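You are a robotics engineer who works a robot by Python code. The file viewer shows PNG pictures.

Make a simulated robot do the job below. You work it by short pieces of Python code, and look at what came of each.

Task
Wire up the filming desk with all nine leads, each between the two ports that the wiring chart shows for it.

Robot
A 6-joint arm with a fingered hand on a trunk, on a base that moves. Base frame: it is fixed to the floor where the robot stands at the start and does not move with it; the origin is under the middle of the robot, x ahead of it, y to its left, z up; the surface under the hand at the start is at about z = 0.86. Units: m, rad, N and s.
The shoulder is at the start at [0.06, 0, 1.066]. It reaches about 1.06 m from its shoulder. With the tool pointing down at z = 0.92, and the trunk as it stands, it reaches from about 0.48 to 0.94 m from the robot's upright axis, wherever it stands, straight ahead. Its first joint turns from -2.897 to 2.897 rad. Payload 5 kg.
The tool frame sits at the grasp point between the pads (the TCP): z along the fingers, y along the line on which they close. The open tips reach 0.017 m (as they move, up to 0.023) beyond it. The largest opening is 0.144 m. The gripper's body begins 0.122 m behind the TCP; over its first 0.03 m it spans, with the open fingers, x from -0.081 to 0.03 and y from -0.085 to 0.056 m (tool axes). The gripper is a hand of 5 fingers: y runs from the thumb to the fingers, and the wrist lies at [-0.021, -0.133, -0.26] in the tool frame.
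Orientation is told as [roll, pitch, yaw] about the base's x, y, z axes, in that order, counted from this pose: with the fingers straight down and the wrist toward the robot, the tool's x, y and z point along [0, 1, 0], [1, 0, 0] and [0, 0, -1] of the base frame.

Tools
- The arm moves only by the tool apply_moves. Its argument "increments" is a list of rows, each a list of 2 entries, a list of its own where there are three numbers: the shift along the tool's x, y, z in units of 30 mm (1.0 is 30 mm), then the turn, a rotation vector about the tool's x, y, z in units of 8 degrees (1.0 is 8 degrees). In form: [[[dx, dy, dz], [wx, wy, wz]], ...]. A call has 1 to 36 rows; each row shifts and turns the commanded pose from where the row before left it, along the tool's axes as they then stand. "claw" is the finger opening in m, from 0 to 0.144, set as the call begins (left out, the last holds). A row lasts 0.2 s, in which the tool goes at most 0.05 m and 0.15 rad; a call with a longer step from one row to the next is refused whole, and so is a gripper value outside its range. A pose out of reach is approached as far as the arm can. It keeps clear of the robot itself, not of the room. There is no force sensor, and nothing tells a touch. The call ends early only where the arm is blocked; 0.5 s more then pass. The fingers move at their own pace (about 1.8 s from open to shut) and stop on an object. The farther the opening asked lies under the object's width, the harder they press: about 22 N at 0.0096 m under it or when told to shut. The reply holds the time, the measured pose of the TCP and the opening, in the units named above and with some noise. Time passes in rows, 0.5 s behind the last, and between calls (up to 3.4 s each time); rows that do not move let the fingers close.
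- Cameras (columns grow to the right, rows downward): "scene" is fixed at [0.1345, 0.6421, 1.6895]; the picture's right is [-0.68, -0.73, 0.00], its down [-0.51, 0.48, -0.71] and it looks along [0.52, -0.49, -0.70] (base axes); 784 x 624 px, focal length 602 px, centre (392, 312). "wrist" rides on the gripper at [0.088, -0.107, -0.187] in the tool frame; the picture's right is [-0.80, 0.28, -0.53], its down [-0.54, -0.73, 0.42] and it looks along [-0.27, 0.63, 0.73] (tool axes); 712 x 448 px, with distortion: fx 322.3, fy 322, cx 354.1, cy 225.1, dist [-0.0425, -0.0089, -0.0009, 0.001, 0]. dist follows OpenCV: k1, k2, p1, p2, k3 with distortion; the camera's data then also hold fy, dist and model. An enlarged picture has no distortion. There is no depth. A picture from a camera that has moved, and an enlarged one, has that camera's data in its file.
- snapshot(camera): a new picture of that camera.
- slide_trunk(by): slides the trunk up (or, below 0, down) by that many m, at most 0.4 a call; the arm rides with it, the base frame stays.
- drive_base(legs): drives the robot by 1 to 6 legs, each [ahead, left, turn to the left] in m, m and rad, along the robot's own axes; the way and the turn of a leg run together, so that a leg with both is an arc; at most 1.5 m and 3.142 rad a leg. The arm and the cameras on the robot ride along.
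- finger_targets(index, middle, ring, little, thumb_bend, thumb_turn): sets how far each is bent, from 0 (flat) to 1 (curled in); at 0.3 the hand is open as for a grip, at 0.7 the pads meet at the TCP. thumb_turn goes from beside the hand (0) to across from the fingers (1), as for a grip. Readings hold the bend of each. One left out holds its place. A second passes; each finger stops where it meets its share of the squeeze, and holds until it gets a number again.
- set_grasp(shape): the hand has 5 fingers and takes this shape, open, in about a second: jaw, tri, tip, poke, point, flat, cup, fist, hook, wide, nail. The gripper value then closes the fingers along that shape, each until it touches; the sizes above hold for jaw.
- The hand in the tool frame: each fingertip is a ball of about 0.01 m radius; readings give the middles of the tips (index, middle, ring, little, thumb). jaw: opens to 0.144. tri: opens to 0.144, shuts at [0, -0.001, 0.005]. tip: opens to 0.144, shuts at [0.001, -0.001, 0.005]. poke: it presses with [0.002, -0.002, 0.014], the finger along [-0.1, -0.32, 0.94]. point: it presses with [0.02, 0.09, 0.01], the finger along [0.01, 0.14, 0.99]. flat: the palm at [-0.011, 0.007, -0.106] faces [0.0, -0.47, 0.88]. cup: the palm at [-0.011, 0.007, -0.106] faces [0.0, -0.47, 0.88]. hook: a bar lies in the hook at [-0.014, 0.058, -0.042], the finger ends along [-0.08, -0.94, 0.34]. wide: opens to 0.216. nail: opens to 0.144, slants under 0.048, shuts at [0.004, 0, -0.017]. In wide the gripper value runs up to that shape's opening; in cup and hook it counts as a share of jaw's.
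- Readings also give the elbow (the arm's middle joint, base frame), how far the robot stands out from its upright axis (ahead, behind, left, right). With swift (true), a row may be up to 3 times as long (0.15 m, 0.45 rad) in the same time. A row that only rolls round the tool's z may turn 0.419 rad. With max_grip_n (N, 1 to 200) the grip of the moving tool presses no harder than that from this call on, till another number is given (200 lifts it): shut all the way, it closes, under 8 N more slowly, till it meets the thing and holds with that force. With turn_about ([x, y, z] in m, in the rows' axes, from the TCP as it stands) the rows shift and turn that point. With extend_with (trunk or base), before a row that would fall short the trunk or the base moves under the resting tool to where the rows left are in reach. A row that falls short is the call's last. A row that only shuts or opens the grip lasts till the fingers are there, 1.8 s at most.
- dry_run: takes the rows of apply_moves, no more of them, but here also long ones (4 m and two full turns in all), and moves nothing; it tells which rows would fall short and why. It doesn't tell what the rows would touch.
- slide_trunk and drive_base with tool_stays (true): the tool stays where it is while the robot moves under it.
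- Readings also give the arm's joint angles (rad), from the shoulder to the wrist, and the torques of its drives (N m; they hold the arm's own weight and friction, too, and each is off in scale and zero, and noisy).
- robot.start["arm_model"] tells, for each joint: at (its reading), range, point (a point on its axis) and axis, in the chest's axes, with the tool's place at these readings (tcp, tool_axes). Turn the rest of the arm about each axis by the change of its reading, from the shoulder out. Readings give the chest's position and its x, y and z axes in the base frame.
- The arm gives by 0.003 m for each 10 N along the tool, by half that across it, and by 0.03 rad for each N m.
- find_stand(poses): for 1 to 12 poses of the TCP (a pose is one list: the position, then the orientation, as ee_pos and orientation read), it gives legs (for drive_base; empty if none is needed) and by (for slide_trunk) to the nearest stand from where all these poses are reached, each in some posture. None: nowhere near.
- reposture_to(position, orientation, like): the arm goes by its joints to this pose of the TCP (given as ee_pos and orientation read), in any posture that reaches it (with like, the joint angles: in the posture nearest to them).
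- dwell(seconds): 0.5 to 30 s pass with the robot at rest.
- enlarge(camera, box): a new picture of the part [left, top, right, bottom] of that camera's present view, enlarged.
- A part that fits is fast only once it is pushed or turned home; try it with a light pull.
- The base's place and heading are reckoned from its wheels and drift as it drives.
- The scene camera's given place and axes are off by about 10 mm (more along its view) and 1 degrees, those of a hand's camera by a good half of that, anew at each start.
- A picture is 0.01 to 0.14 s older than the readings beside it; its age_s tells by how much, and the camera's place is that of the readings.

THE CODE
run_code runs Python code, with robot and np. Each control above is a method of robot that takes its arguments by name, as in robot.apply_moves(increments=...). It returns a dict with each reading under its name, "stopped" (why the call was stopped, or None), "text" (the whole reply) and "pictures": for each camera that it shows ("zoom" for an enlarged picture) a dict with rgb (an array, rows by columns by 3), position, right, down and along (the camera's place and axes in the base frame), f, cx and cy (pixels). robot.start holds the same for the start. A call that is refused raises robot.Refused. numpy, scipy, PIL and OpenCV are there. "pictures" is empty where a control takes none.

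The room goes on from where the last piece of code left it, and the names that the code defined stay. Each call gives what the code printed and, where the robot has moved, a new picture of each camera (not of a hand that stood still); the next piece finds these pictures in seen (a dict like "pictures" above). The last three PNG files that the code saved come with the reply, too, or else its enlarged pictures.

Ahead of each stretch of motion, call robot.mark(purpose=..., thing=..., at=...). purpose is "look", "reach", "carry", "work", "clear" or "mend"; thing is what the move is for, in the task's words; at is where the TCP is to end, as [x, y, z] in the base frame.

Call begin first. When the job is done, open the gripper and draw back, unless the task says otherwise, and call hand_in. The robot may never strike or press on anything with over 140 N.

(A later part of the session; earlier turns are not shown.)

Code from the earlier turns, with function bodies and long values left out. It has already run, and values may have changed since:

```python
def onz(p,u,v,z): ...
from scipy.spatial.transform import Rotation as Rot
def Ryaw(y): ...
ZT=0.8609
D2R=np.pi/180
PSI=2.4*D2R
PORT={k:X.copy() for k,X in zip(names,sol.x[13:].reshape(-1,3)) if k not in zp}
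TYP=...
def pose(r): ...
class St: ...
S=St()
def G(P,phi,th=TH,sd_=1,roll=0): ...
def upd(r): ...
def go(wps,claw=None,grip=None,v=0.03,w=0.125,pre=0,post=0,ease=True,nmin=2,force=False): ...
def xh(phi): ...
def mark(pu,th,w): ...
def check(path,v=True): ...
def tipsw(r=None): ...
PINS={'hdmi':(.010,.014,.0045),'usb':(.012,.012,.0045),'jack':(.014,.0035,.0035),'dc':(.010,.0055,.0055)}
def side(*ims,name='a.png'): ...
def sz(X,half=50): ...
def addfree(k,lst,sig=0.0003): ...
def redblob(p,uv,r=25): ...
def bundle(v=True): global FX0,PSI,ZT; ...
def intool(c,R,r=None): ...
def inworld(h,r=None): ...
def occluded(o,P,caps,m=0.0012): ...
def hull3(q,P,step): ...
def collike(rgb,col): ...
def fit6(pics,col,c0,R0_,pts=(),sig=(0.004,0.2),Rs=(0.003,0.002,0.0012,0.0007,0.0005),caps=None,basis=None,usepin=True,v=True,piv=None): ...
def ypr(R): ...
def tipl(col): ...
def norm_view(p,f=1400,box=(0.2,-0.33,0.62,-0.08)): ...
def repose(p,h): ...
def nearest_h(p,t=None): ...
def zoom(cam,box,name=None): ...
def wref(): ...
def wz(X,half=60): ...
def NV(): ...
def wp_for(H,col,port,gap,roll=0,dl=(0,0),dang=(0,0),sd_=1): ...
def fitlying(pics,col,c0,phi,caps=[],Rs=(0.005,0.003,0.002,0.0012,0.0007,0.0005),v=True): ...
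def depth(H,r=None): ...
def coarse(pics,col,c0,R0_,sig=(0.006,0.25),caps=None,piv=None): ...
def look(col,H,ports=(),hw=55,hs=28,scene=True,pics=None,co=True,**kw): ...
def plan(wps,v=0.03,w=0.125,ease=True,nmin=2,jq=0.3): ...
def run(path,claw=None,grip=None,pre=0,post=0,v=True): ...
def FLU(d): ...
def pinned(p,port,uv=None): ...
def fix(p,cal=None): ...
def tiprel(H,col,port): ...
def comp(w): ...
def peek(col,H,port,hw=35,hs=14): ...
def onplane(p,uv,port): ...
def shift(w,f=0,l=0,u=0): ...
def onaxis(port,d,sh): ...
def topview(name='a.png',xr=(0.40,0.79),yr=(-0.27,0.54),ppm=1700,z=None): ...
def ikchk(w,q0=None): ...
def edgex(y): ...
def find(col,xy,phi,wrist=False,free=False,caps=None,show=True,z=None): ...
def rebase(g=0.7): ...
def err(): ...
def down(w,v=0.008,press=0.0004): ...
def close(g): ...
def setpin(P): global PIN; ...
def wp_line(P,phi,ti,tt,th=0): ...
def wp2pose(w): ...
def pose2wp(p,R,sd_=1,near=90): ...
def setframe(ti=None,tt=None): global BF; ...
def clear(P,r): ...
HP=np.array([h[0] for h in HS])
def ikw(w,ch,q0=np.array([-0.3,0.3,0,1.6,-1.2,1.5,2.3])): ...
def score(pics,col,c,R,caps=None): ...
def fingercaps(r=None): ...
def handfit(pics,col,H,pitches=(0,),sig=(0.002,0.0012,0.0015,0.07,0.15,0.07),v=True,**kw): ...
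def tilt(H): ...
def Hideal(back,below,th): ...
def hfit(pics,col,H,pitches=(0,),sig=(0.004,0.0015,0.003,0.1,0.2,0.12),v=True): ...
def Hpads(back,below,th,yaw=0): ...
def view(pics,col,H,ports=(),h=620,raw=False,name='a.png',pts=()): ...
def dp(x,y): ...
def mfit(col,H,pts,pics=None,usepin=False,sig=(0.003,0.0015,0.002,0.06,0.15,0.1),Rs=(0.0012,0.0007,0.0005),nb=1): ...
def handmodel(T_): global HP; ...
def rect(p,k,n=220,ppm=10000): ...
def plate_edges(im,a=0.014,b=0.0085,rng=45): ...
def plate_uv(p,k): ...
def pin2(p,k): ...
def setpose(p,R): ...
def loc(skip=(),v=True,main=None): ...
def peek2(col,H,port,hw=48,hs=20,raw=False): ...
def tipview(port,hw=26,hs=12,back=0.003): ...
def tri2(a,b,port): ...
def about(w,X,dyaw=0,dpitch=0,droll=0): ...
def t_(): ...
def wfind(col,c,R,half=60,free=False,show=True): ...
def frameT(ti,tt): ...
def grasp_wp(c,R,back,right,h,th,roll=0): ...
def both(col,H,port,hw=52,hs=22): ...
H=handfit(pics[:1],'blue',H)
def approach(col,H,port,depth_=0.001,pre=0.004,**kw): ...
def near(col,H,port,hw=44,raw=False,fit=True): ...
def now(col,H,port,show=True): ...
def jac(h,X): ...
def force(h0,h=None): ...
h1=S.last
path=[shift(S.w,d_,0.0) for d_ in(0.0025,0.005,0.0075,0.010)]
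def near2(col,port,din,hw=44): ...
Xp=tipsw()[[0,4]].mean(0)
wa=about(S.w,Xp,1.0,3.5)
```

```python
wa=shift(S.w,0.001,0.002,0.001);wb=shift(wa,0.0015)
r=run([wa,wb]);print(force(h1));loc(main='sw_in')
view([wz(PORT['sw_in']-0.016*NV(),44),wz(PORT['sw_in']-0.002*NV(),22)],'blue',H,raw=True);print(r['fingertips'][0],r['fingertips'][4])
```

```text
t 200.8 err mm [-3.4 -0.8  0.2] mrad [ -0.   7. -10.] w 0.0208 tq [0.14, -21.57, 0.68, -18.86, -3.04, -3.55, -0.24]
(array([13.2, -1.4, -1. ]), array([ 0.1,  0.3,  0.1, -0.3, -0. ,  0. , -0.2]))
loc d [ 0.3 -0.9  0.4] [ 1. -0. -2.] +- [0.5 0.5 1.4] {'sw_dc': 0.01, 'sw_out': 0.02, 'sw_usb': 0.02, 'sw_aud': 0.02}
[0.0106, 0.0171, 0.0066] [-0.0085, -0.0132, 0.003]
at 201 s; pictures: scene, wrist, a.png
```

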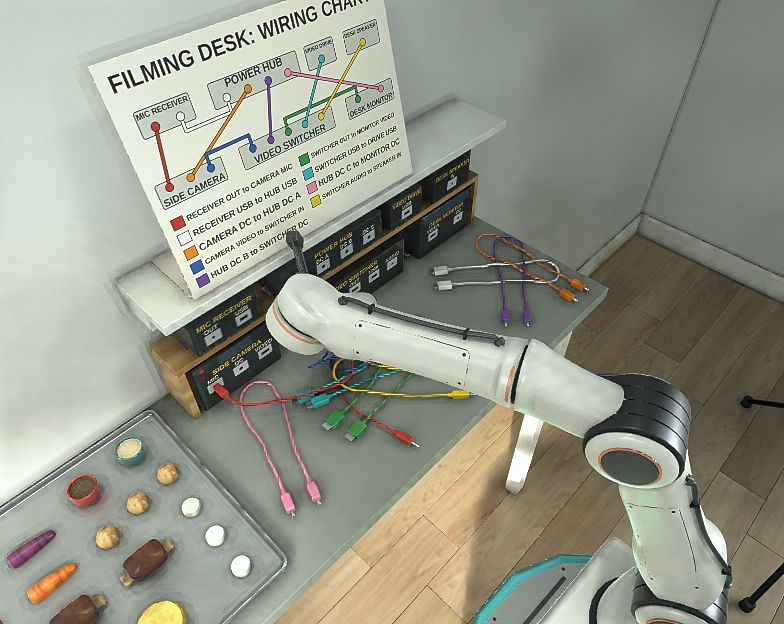

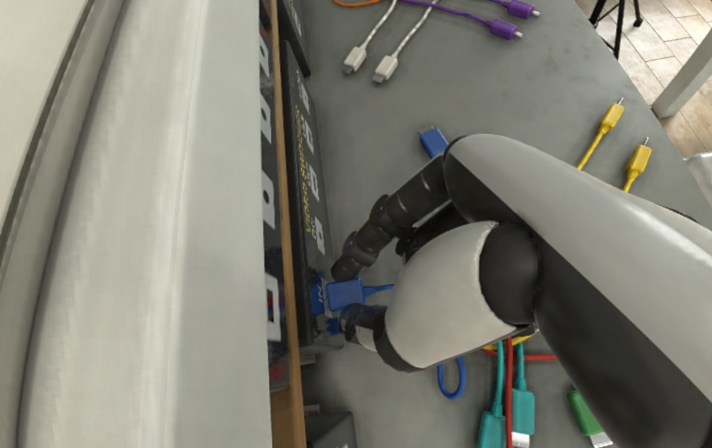

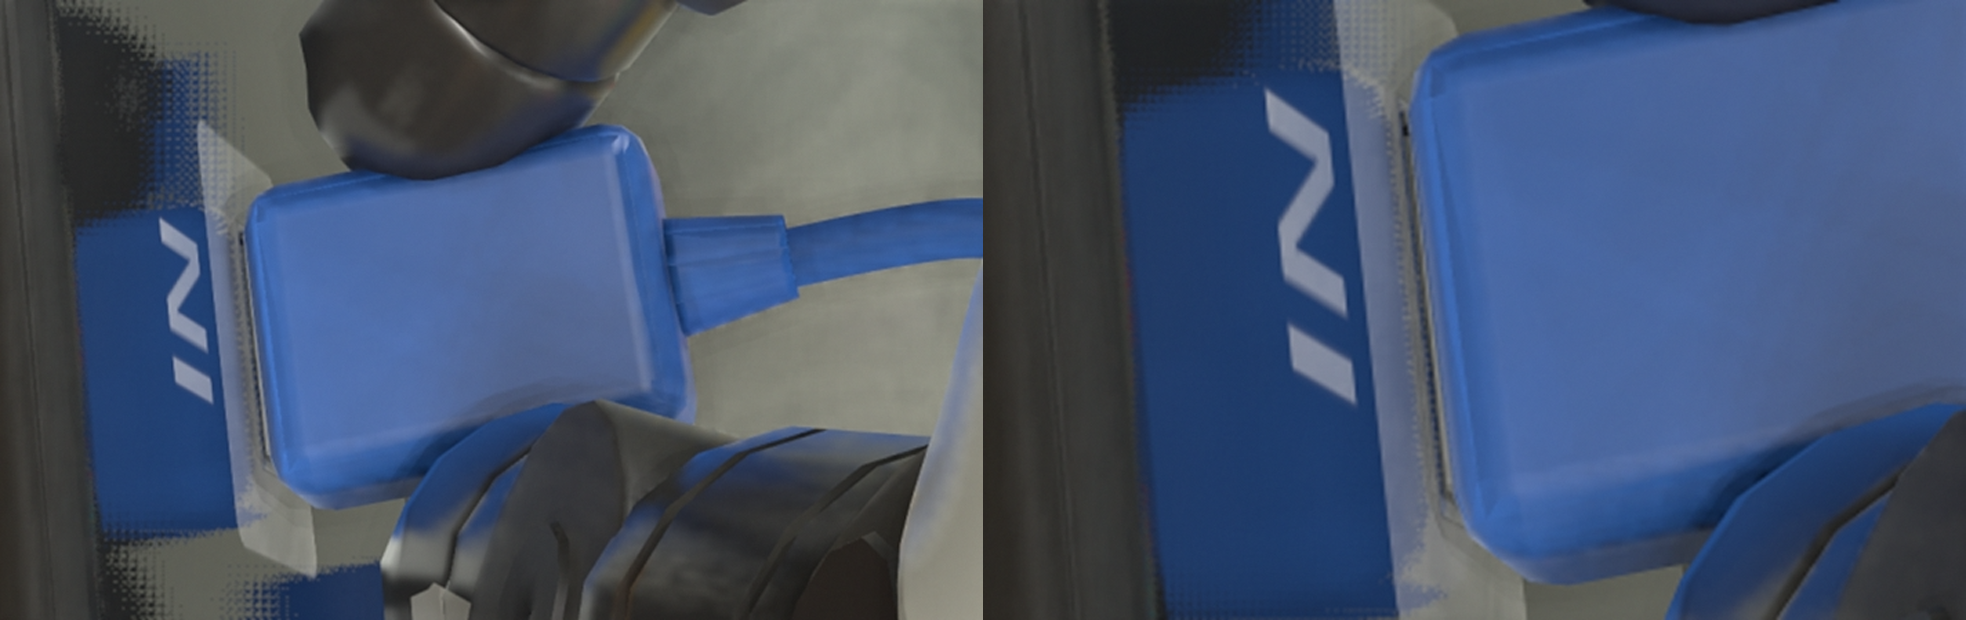

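```python
wa=shift(S.w,0.0025,0.0005,0.0002)
r=run([wa]);print(force(h1));loc(main='sw_in')
view([wz(PORT['sw_in']-0.016*NV(),44),wz(PORT['sw_in']-0.002*NV(),22)],'blue',H,raw=True);print(r['fingertips'][0],r['fingertips'][4])
```

```text
t 201.3 err mm [-3.5 -1.4  1.1] mrad [ -0.   7. -10.] w 0.0211 tq [-2.05, -21.76, 0.61, -19.62, -2.88, -3.53, -0.36]
(array([12. ,  0.7,  0.4]), array([-0.5,  1. , -0. , -0.5, -0.2,  0.1, -0.2]))
loc d [ 0.2 -0.3  0.1] [ 0. -0. -2.] +- [0.5 0.5 1.4] {'sw_dc': 0.02, 'sw_out': 0.01, 'sw_usb': 0.01}
[0.0106, 0.0171, 0.0066] [-0.0085, -0.0132, 0.003]
at 201 s; pictures: scene, wrist, a.png
```

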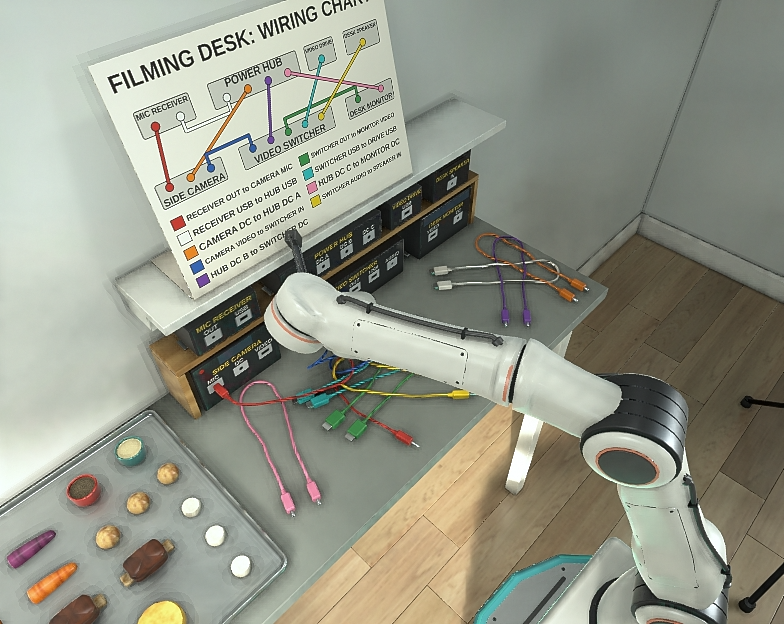

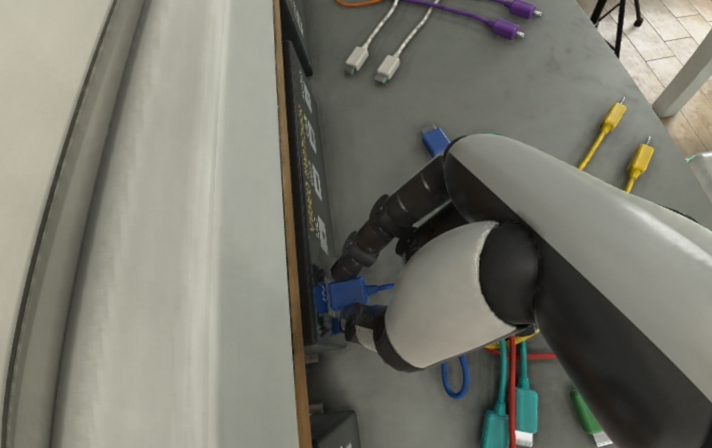

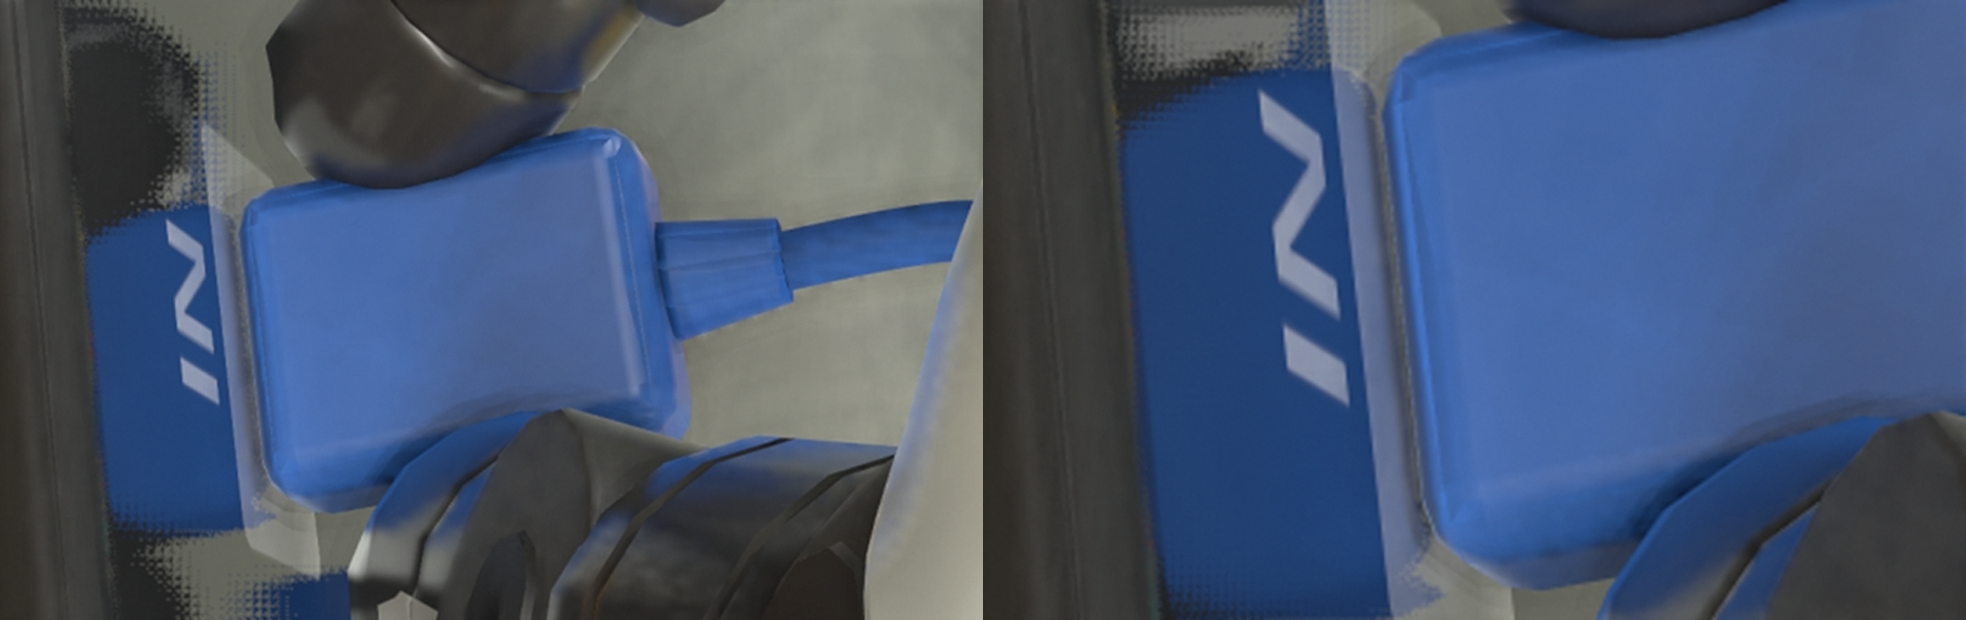

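```python
wa=shift(S.w,-0.005,-0.0003,0.0003);wb=shift(S.w,-0.0095,-0.0005,0.0005)
r=run([wa,wb]);print(force(h1));loc(main='sw_in')
view([wz(PORT['sw_in']-0.016*NV(),44),wz(PORT['sw_in']-0.002*NV(),22)],'blue',H,raw=True);print(r['fingertips'][0],r['fingertips'][4])
```

```text
t 202.0 err mm [ 3.  -1.  -0.4] mrad [-4.  0. -5.] w 0.0211 tq [-1.67, -23.44, 1.16, -15.41, -1.67, -0.08, -0.44]
(array([-4. , -1.6, -0.7]), array([-0.4,  0.5,  0.5, -0.1, -0.1,  0. ,  0. ]))
loc d [ 0.9 -0.1  0.8] [ 4.  4. -0.] +- [0.1 0.1 0.2] {'hub_usb': 0.09, 'hub_a': 0.04, 'sw_in': 0.01, 'sw_dc': 0.07, 'sw_out': 0.02, 'sw_usb': 0.02, 'sw_aud': 0.02, 'hub_b': 0.01, 'hub_c': 0.01}
[0.0113, 0.0165, 0.0077] [-0.006, -0.0154, 0.0039]
at 202 s; pictures: scene, wrist, a.png
```

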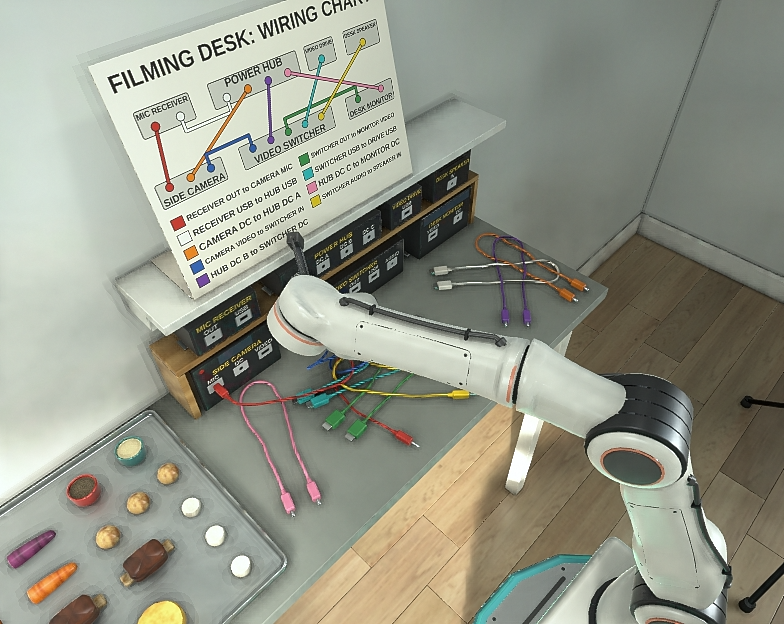

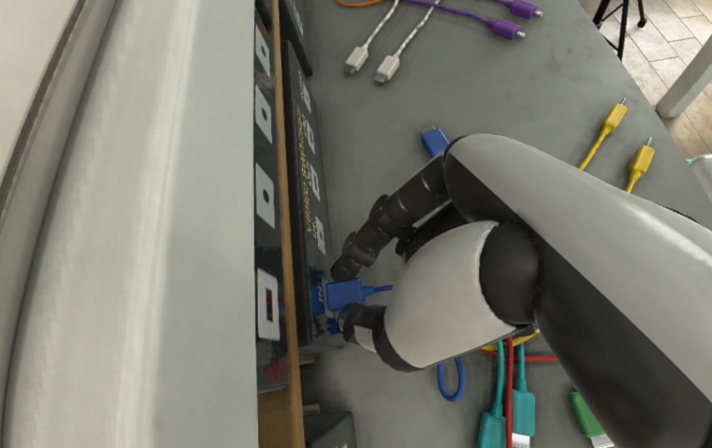

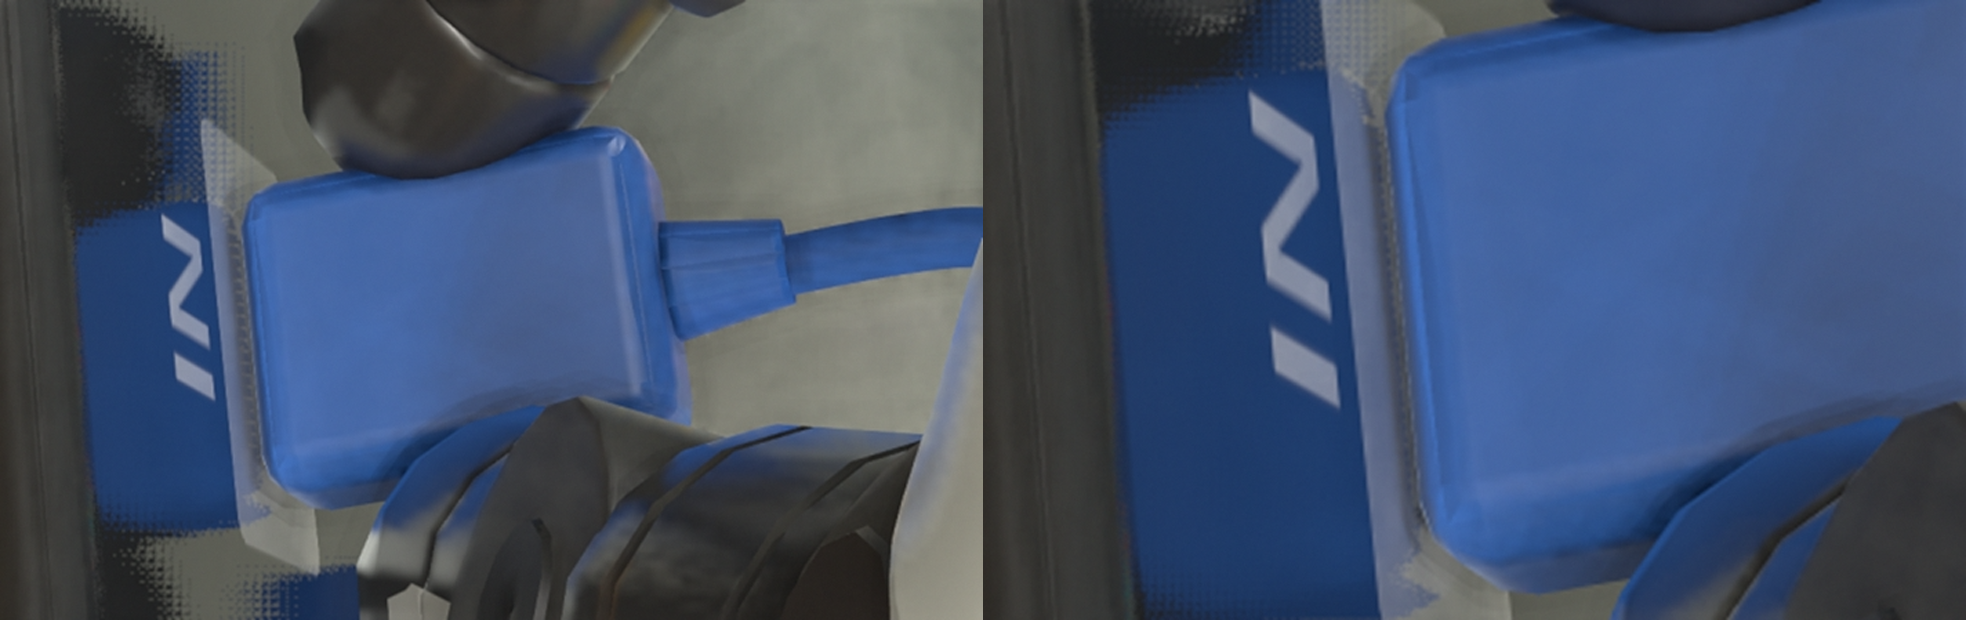

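```python
print([h.get('shape') for h in S.hist if h.get('shape')!='fingers'][-5:])
pw=wref();X=onz(fix(pw),433,143,ZT+0.008);print(X)
view([wz(X,45),sz(X,40)],'blue',H,raw=True)
```

```text
['tip', 'tip', 'tip', 'tip', 'tip']
[0.6442 0.1006 0.8692]
at 202 s; pictures: a.png
```

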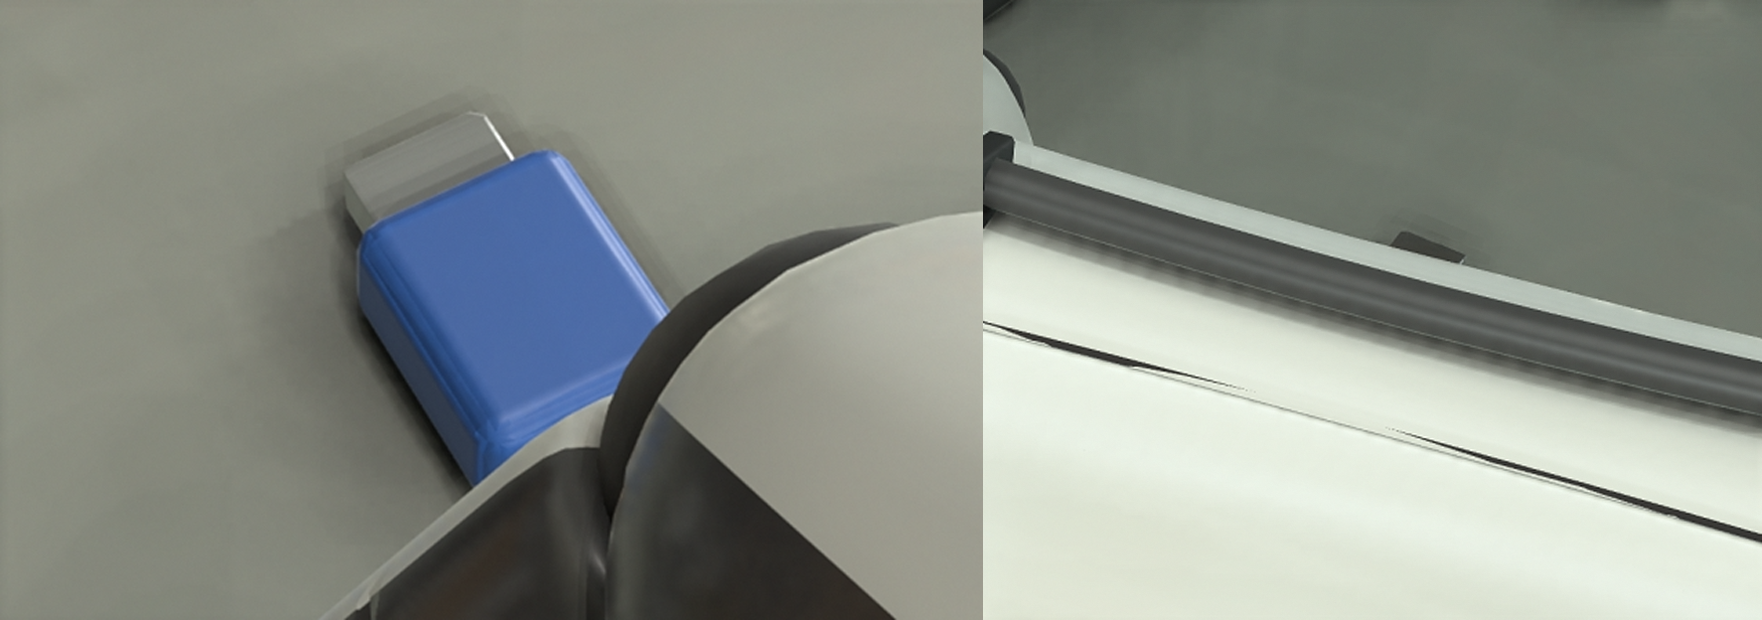

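```python
def t_():
    pw=wref();p=S.pics[0];A=onz(fix(p),*dp(415,143)[1],ZT+0.007);B=onz(fix(p),*dp(575,395)[1],ZT+0.012);ph=np.arctan2(*(A-B)[1::-1])/D2R;print(A,B,ph)
    pp,RR=pose(S.last);caps=fingercaps()+[(pp+RR@[0.012,0.038,-0.10],pp+RR@[0.012,0.038,-0.10],0.019)]
    for rl in(0,20,-20):
        R=Ryaw(ph*D2R)@Rot.from_euler('x',rl*D2R).as_matrix();c=A-0.023*xh(ph)
        c,R=fit6([p],'blue',c,R,sig=(0.004,0.004,0.002,0.3,0.1,0.2),Rs=(0.004,0.003,0.002,0.0012,0.0007,0.0005),caps=caps);print(c,ypr(R),score([p],'blue',c,R,caps))
        if rl==0: S.cR=(c,R)
    view([p],'blue',intool(*S.cR))
t_()
```

```text
[0.6468 0.0796 0.8682] [0.6392 0.1138 0.8732] -77.39396211235568
fit d [-0.1 -0.5  0.2] [-0.4  1.6  3. ] +- [1.2 0.5 1.4] [3.6 2.4 1.2] n [73, 61] rms 0.06
[0.6413 0.102  0.8685] [-74.4   1.6  -0.4] 0.78198516
fit d [ 1.6 -1.9  0.4] [10.9  1.9  2.8] +- [1.6 1.3 1.7] [1.6 1.9 2.3] n [70, 44] rms 0.12
[0.6403 0.1001 0.8679] [-74.1   0.6  30.9] 0.6621936
fit d [-1.5 -1.6 -0.5] [-5.6 -3.4  3.5] +- [1.5 0.2 1.9] [1.8 4.  0.8] n [67, 56] rms 0.15
[0.6399 0.1031 0.8683] [-72.9  -1.7 -25.7] 0.19136922
at 202 s; pictures: a.png
```

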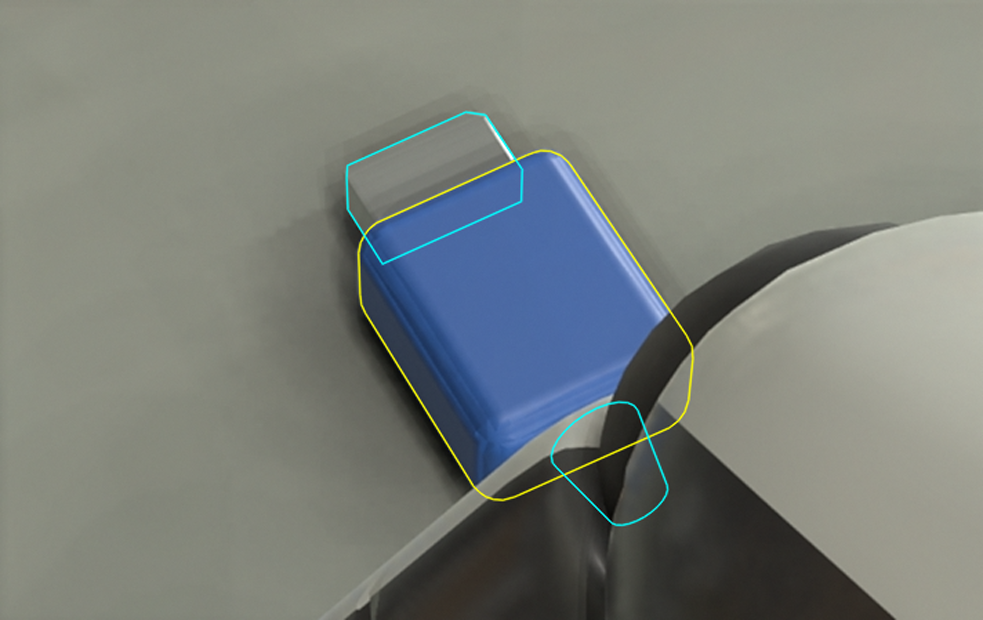

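```python
w1=shift(S.w,0.002); w2=shift(S.w,-0.025,0,0.03)
w3=G([0.60,0.13,ZT+0.11],-20,36)
mark('clear','blue lead',w3)
path=[w1,w1]+plan([w2,w3],v=0.035);check(path[2:])
r=run(path,claw=0.034);print(r['shape'],r['fingertips'])
topview()
```

```text
rows 8 clear rack/shelf/chart/table [0.006 0.042 0.036 0.051] [(0, 1), (0, 18), (0, 18), (0, 11)] lim 0.76 q6 1.66 dq 0.07 err 0.0000 [-0.26  0.01  1.52 -1.23  1.96  2.04]
t 204.6 err mm [1.5 0.6 0.4] mrad [-4.  0.  2.] w 0.0351 tq [-0.68, -15.92, 0.72, -16.5, -2.43, -0.93, -0.26]
tip [[0.0002, 0.0266, 0.0062], [-0.0128, -0.005, -0.0672], [-0.0367, -0.01, -0.079], [-0.0521, -0.0117, -0.088], [-0.0003, -0.028, 0.0048]]
at 205 s; pictures: scene, wrist, a.png
```

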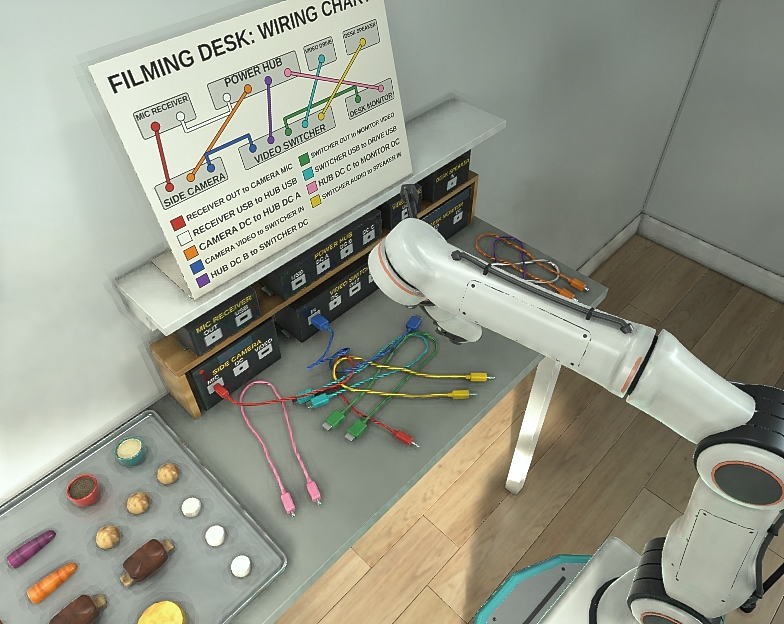

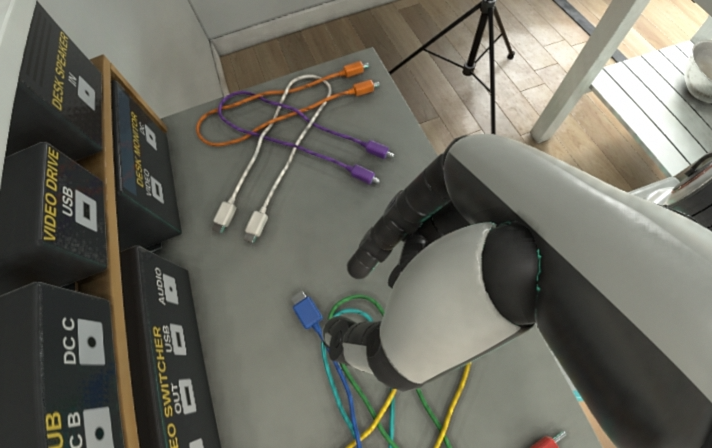

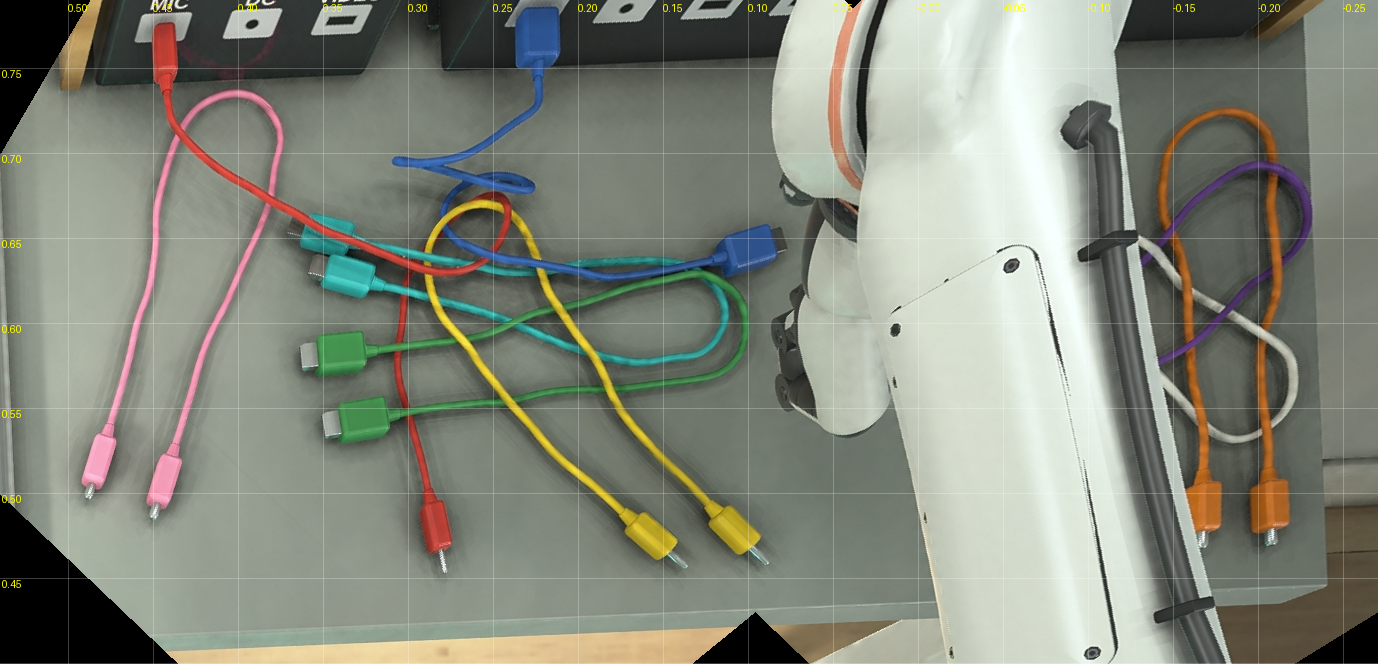

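```python
a_=sz(np.array([0.66,0.255,ZT+0.015]),42);b_=sz(np.array([0.62,0.13,ZT+0.005]),42);side(a_['rgb'],b_['rgb'])
c_,R_=S.cR
frameT([0.0075,-0.0005,-0.001],[-0.005,-0.036,0.0068])
for th_ in(20,28,33,38):
    w_=grasp_wp(c_,Ryaw(-76*D2R),0.008,0.002,0.0108,th_);check([w_])
    p_,Ra=wp2pose(w_);print((p_+HP@Ra.T-[0,0,ZT])[[0,2,9,11,13]].round(3).tolist())
```

```text
rows 1 clear rack/shelf/chart/table [ 0.036 -0.01  -0.01   0.01 ] [(0, 67), (0, 62), (0, 49), (0, 2)] lim 0.22 q6 2.64 dq 0.68 err 0.0000 [-0.09  0.52  1.01 -1.29  2.64  2.23]
[[0.619, 0.105, 0.012], [0.599, 0.109, 0.018], [0.566, 0.139, 0.03], [0.567, 0.162, 0.034], [0.578, 0.186, 0.044]]
rows 1 clear rack/shelf/chart/table [ 0.032 -0.01  -0.008  0.009] [(0, 66), (0, 51), (0, 50), (0, 2)] lim 0.33 q6 2.53 dq 0.57 err 0.0000 [-0.15  0.49  1.08 -1.32  2.53  2.4 ]
[[0.619, 0.105, 0.012], [0.599, 0.109, 0.017], [0.565, 0.141, 0.024], [0.566, 0.165, 0.025], [0.577, 0.189, 0.031]]
rows 1 clear rack/shelf/chart/table [ 0.032 -0.01   0.001  0.005] [(0, 66), (0, 49), (0, 49), (0, 11)] lim 0.38 q6 2.48 dq 0.52 err 0.0000 [-0.19  0.49  1.12 -1.35  2.48  2.49]
[[0.619, 0.105, 0.012], [0.599, 0.11, 0.016], [0.565, 0.142, 0.019], [0.566, 0.166, 0.018], [0.577, 0.191, 0.023]]
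rows 1 clear rack/shelf/chart/table [ 0.036 -0.006  0.016 -0.002] [(0, 65), (0, 49), (0, 49), (0, 11)] lim 0.42 q6 2.44 dq 0.53 err 0.0000 [-0.22  0.48  1.16 -1.38  2.44  2.57]
[[0.619, 0.105, 0.012], [0.599, 0.11, 0.015], [0.565, 0.142, 0.015], [0.566, 0.166, 0.012], [0.577, 0.191, 0.015]]
at 205 s; pictures: a.png
```

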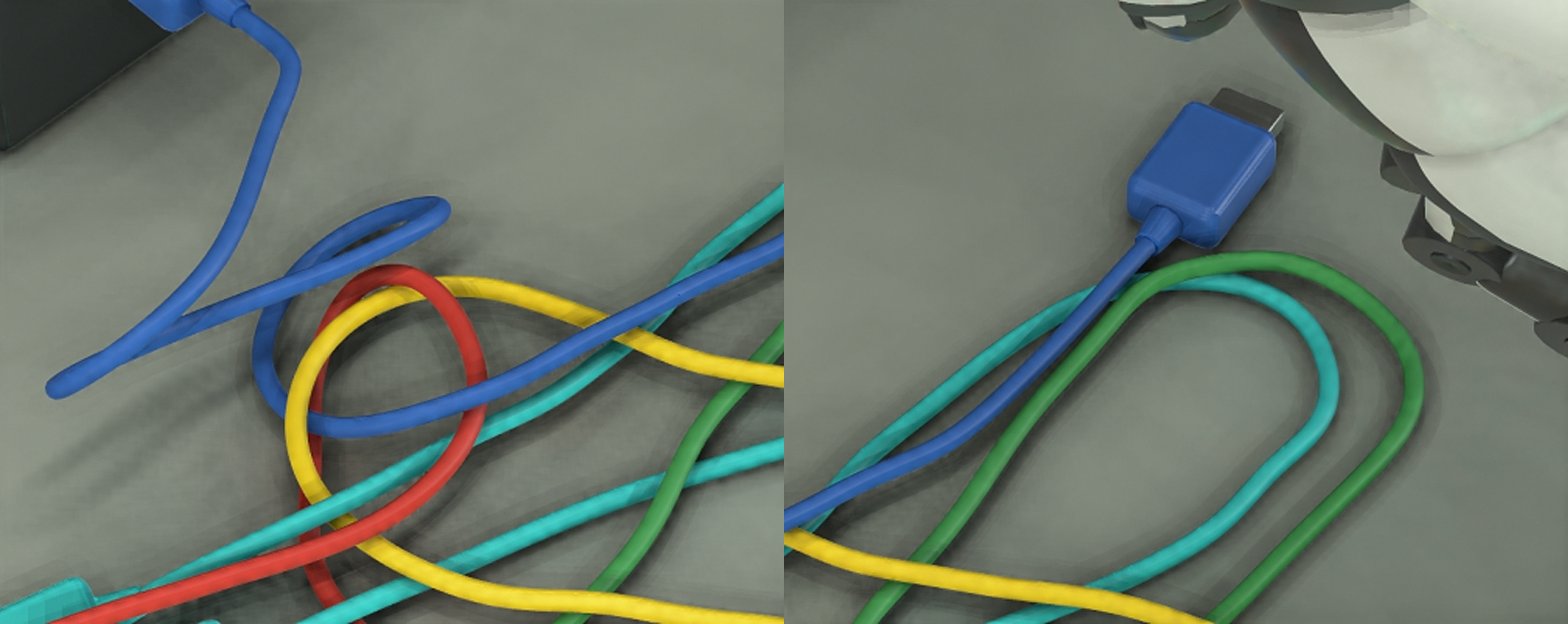

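```python
c_,R_=find('blue',c_[:2],-76,show=False)
for th_ in(28,32,35):
  for ph_ in(-72,-66,-60):
    w_=G(np.r_[(c_-0.005*xh(-76))[:2],ZT+0.011],ph_,th_);print(th_,ph_,end=' ');check([w_])
```

```text
blue [0.6424 0.1013 0.8672] [-73.8   0.1  -0. ] d 0.114
28 -72 rows 1 clear rack/shelf/chart/table [ 0.037 -0.009 -0.003  0.009] [(0, 66), (0, 50), (0, 50), (0, 2)] lim 0.39 q6 2.47 dq 0.51 err 0.0000 [-0.15  0.48  1.11 -1.29  2.47  2.38]
28 -66 rows 1 clear rack/shelf/chart/table [0.05  0.001 0.01  0.009] [(0, 66), (0, 50), (0, 50), (0, 2)] lim 0.50 q6 2.37 dq 0.42 err 0.0000 [-0.15  0.43  1.18 -1.25  2.37  2.36]
28 -60 rows 1 clear rack/shelf/chart/table [0.064 0.015 0.024 0.009] [(0, 66), (0, 50), (0, 50), (0, 2)] lim 0.59 q6 2.27 dq 0.38 err 0.0000 [-0.16  0.38  1.24 -1.21  2.27  2.34]
32 -72 rows 1 clear rack/shelf/chart/table [ 0.038 -0.008  0.004  0.006] [(0, 66), (0, 50), (0, 49), (0, 11)] lim 0.44 q6 2.42 dq 0.46 err 0.0000 [-0.18  0.46  1.15 -1.31  2.42  2.46]
32 -66 rows 1 clear rack/shelf/chart/table [0.054 0.007 0.018 0.006] [(0, 66), (0, 50), (0, 50), (0, 11)] lim 0.55 q6 2.31 dq 0.41 err 0.0000 [-0.18  0.41  1.22 -1.26  2.31  2.45]
32 -60 rows 1 clear rack/shelf/chart/table [0.07  0.023 0.033 0.006] [(0, 66), (0, 50), (0, 50), (0, 11)] lim 0.57 q6 2.21 dq 0.39 err 0.0000 [-0.19  0.36  1.29 -1.22  2.21  2.43]
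35 -72 rows 1 clear rack/shelf/chart/table [ 0.041 -0.004  0.012  0.002] [(0, 66), (0, 50), (0, 49), (0, 11)] lim 0.47 q6 2.39 dq 0.48 err 0.0000 [-0.2   0.46  1.18 -1.33  2.39  2.51]
35 -66 rows 1 clear rack/shelf/chart/table [0.058 0.012 0.026 0.002] [(0, 66), (0, 50), (0, 50), (0, 11)] lim 0.49 q6 2.28 dq 0.47 err 0.0000 [-0.2   0.4   1.25 -1.28  2.28  2.51]
35 -60 rows 1 clear rack/shelf/chart/table [0.072 0.029 0.041 0.002] [(0, 5), (0, 50), (0, 50), (0, 11)] lim 0.51 q6 2.17 dq 0.46 err 0.0000 [-0.21  0.35  1.33 -1.24  2.17  2.49]
at 205 s; pictures: 665_zoom.png
```

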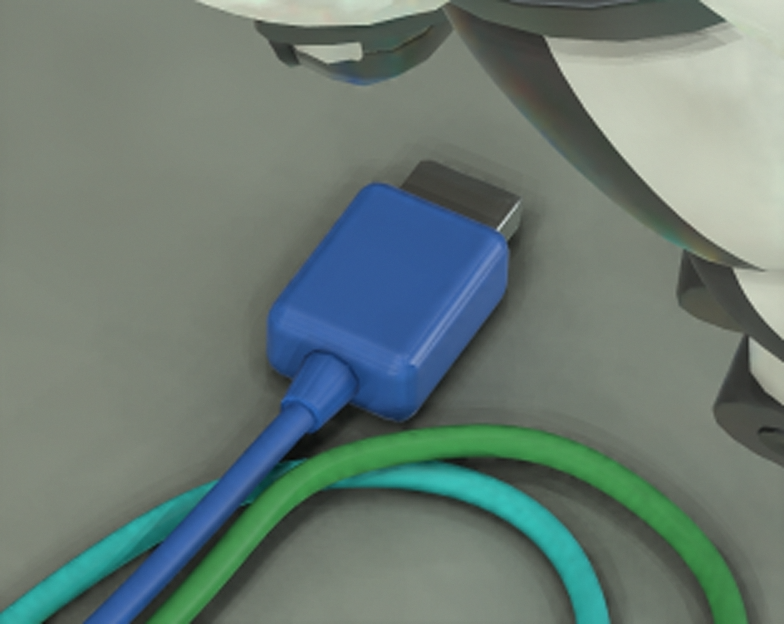

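```python
TI,TT=[0.0068,-0.0008,-0.0018],[-0.0055,-0.0355,0.0067]
def tpose(thumb=0.5):
    r=robot.finger_targets(index=0.74,middle=1.0,ring=1.0,little=1.0,thumb_bend=thumb);upd(r);print('t',r['t'],r['fingertips'][0],r['fingertips'][4]);return r
frameT(TI,TT);handmodel(True)
wg=G(np.r_[(c_-0.002*xh(-74)+0.003*xh(-164))[:2],ZT+0.0105],-64,31,1,1.5)
mark('reach','blue lead',wg)
tpose()
wh=wg.copy();wh[2]=ZT+0.034
r=go([wh],grip=10)
c_,R_=wfind('blue',c_,R_,half=75)
```

```text
t 205.9 [0.0084, -0.0017, -0.0022] [-0.0032, -0.0463, 0.0039]
rows 8 clear rack/shelf/chart/table [0.074 0.026 0.035 0.027] [(7, 5), (7, 66), (7, 66), (7, 9)] lim 0.59 q6 1.99 dq 0.06 err 0.0000 [-0.17  0.36  1.24 -1.23  2.27  2.41]
t 207.8 err mm [2.6 0.9 0.3] mrad [-7.  1. -3.] w 0.0306 tq [0.06, -23.78, 0.99, -15.59, -1.52, -0.35, -0.26]
fit d [ 0.3  0.  -0.2] [-0.   0.1  0.1] +- [0.2 0.1 1. ] [1.1 1.1 0.4] n [74, 83] rms 0.03
blue [0.6426 0.1035 0.8673] h 6.1 [-73.8   0.2  -0. ]
tips in plug frame [[2.7, -18.0, 30.4], [-2.0, 26.8, 37.2]]
at 208 s; pictures: scene, wrist, a.png
```

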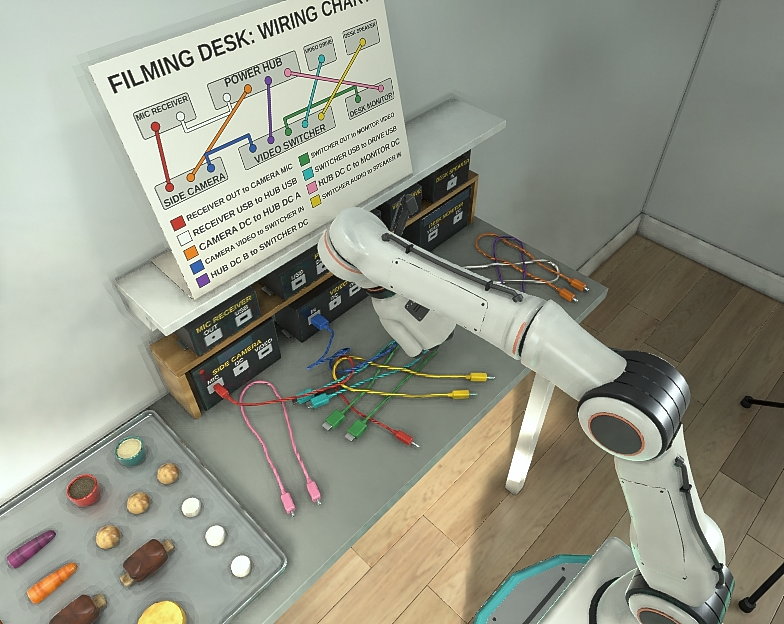

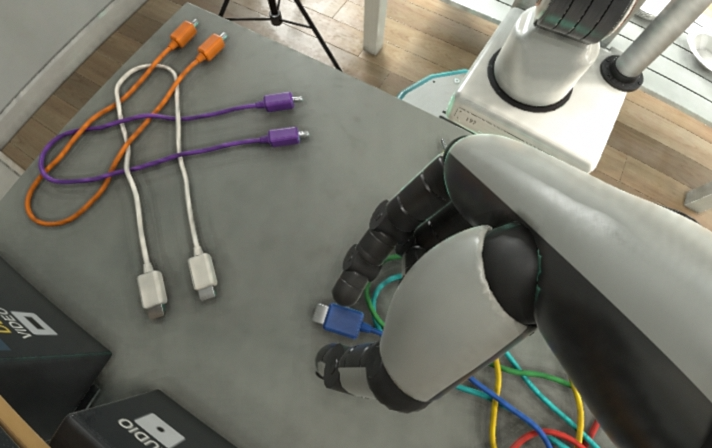

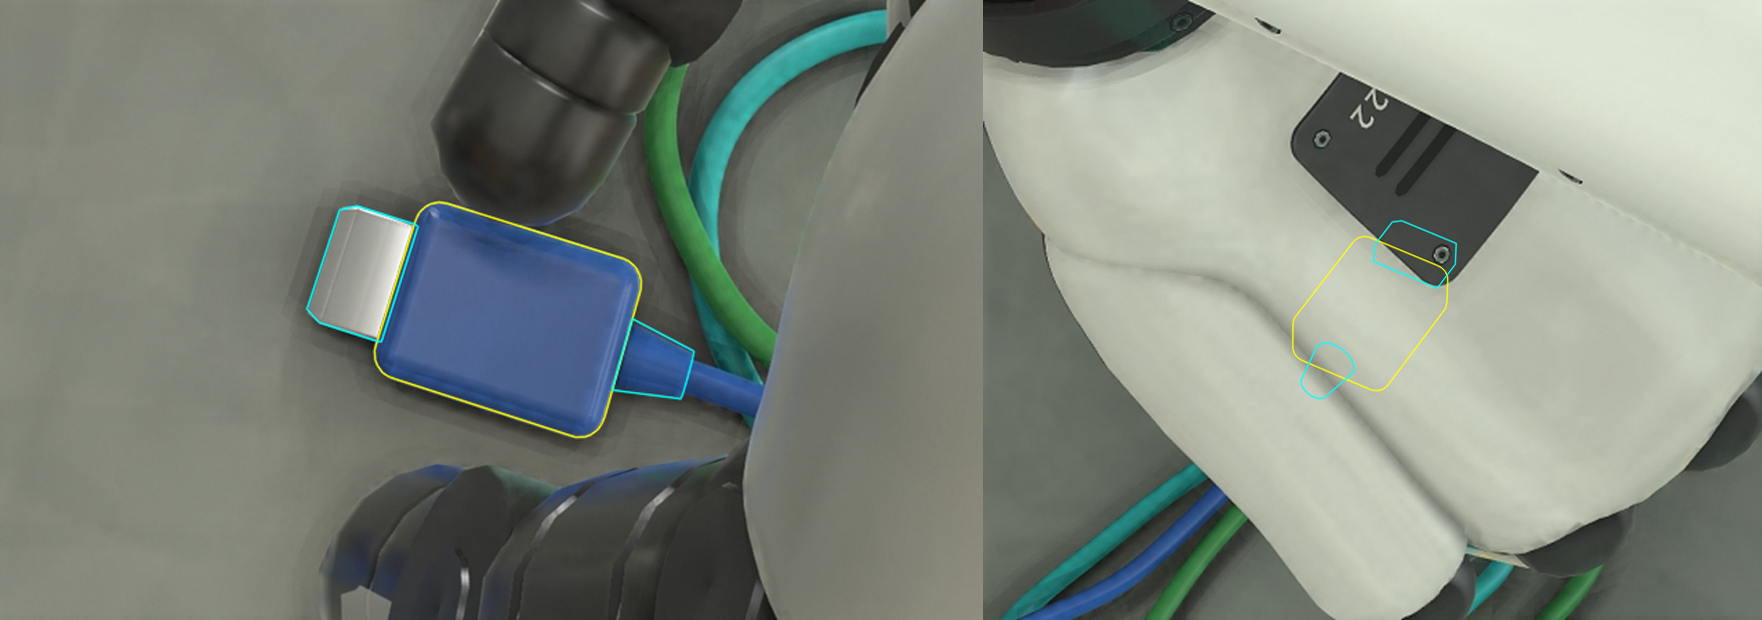

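```python
def tipat(c,R,x,y,hi=None,ht=0.0105,w=None):
    "way point (present or given turn) that brings the index tip to plug-frame x,y and the closed thumb to height ht"
    w=np.array(S.w if w is None else w,float);p,Ra=pose(S.last);p2,R2=wp2pose(w);Rn=R2@S.R.T@Ra;ti=np.array(S.last['fingertips'][0])
    X=c+R@np.array([x,y,0]);pn=X-Rn@ti;pn[2]=max(ZT+ht-(Rn@np.array(TT))[2],ZT+0.0093-(Rn@np.array(TI))[2])
    return pose2wp(pn+(S.p-p),R2,w[5],w[3])
wa=tipat(c_,R_,-0.0015,-0.0222);wb=tipat(c_,R_,-0.0045,-0.0218,ht=0.0102)
h0=S.last
r=go([wa,wb],v=0.01,force=True);print(force(h0),(1000*(tipsw()[[0,4],2]-ZT)).round(1))
def wlook(col,half=60,free=True):
    return wfind(col,*S.cR,half=half,free=free)
c_,R_=wlook('blue',70)
```

```text
rows 5 clear rack/shelf/chart/table [0.074 0.027 0.037 0.003] [(0, 5), (0, 66), (0, 66), (4, 9)] lim 0.49 q6 2.18 dq 0.03 err 0.0000 [-0.18  0.34  1.32 -1.16  2.18  2.51]
t 209.2 err mm [ 2.3 -0.5  1. ] mrad [-8. -2.  0.] w 0.0307 tq [-0.37, -23.34, 0.96, -16.36, -1.58, -0.02, -0.31]
(array([-1.1,  0.5,  1. ]), array([-0.2,  1.1, -0. , -0.6, -0.1,  0.1, -0.1])) [12.8 19.7]
fit d [ 0.3  0.  -0.4] [0.  0.3 0.3] +- [0.2 0.1 1.2] [1.8 3.2 0.5] n [109, 83] rms 0.03
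blue [0.643  0.1021 0.8675] h 6.3 [-75.4   0.8  -2.6]
tips in plug frame [[-4.1, -22.9, 5.5], [-10.3, 21.3, 14.2]]
at 209 s; pictures: scene, wrist, a.png
```

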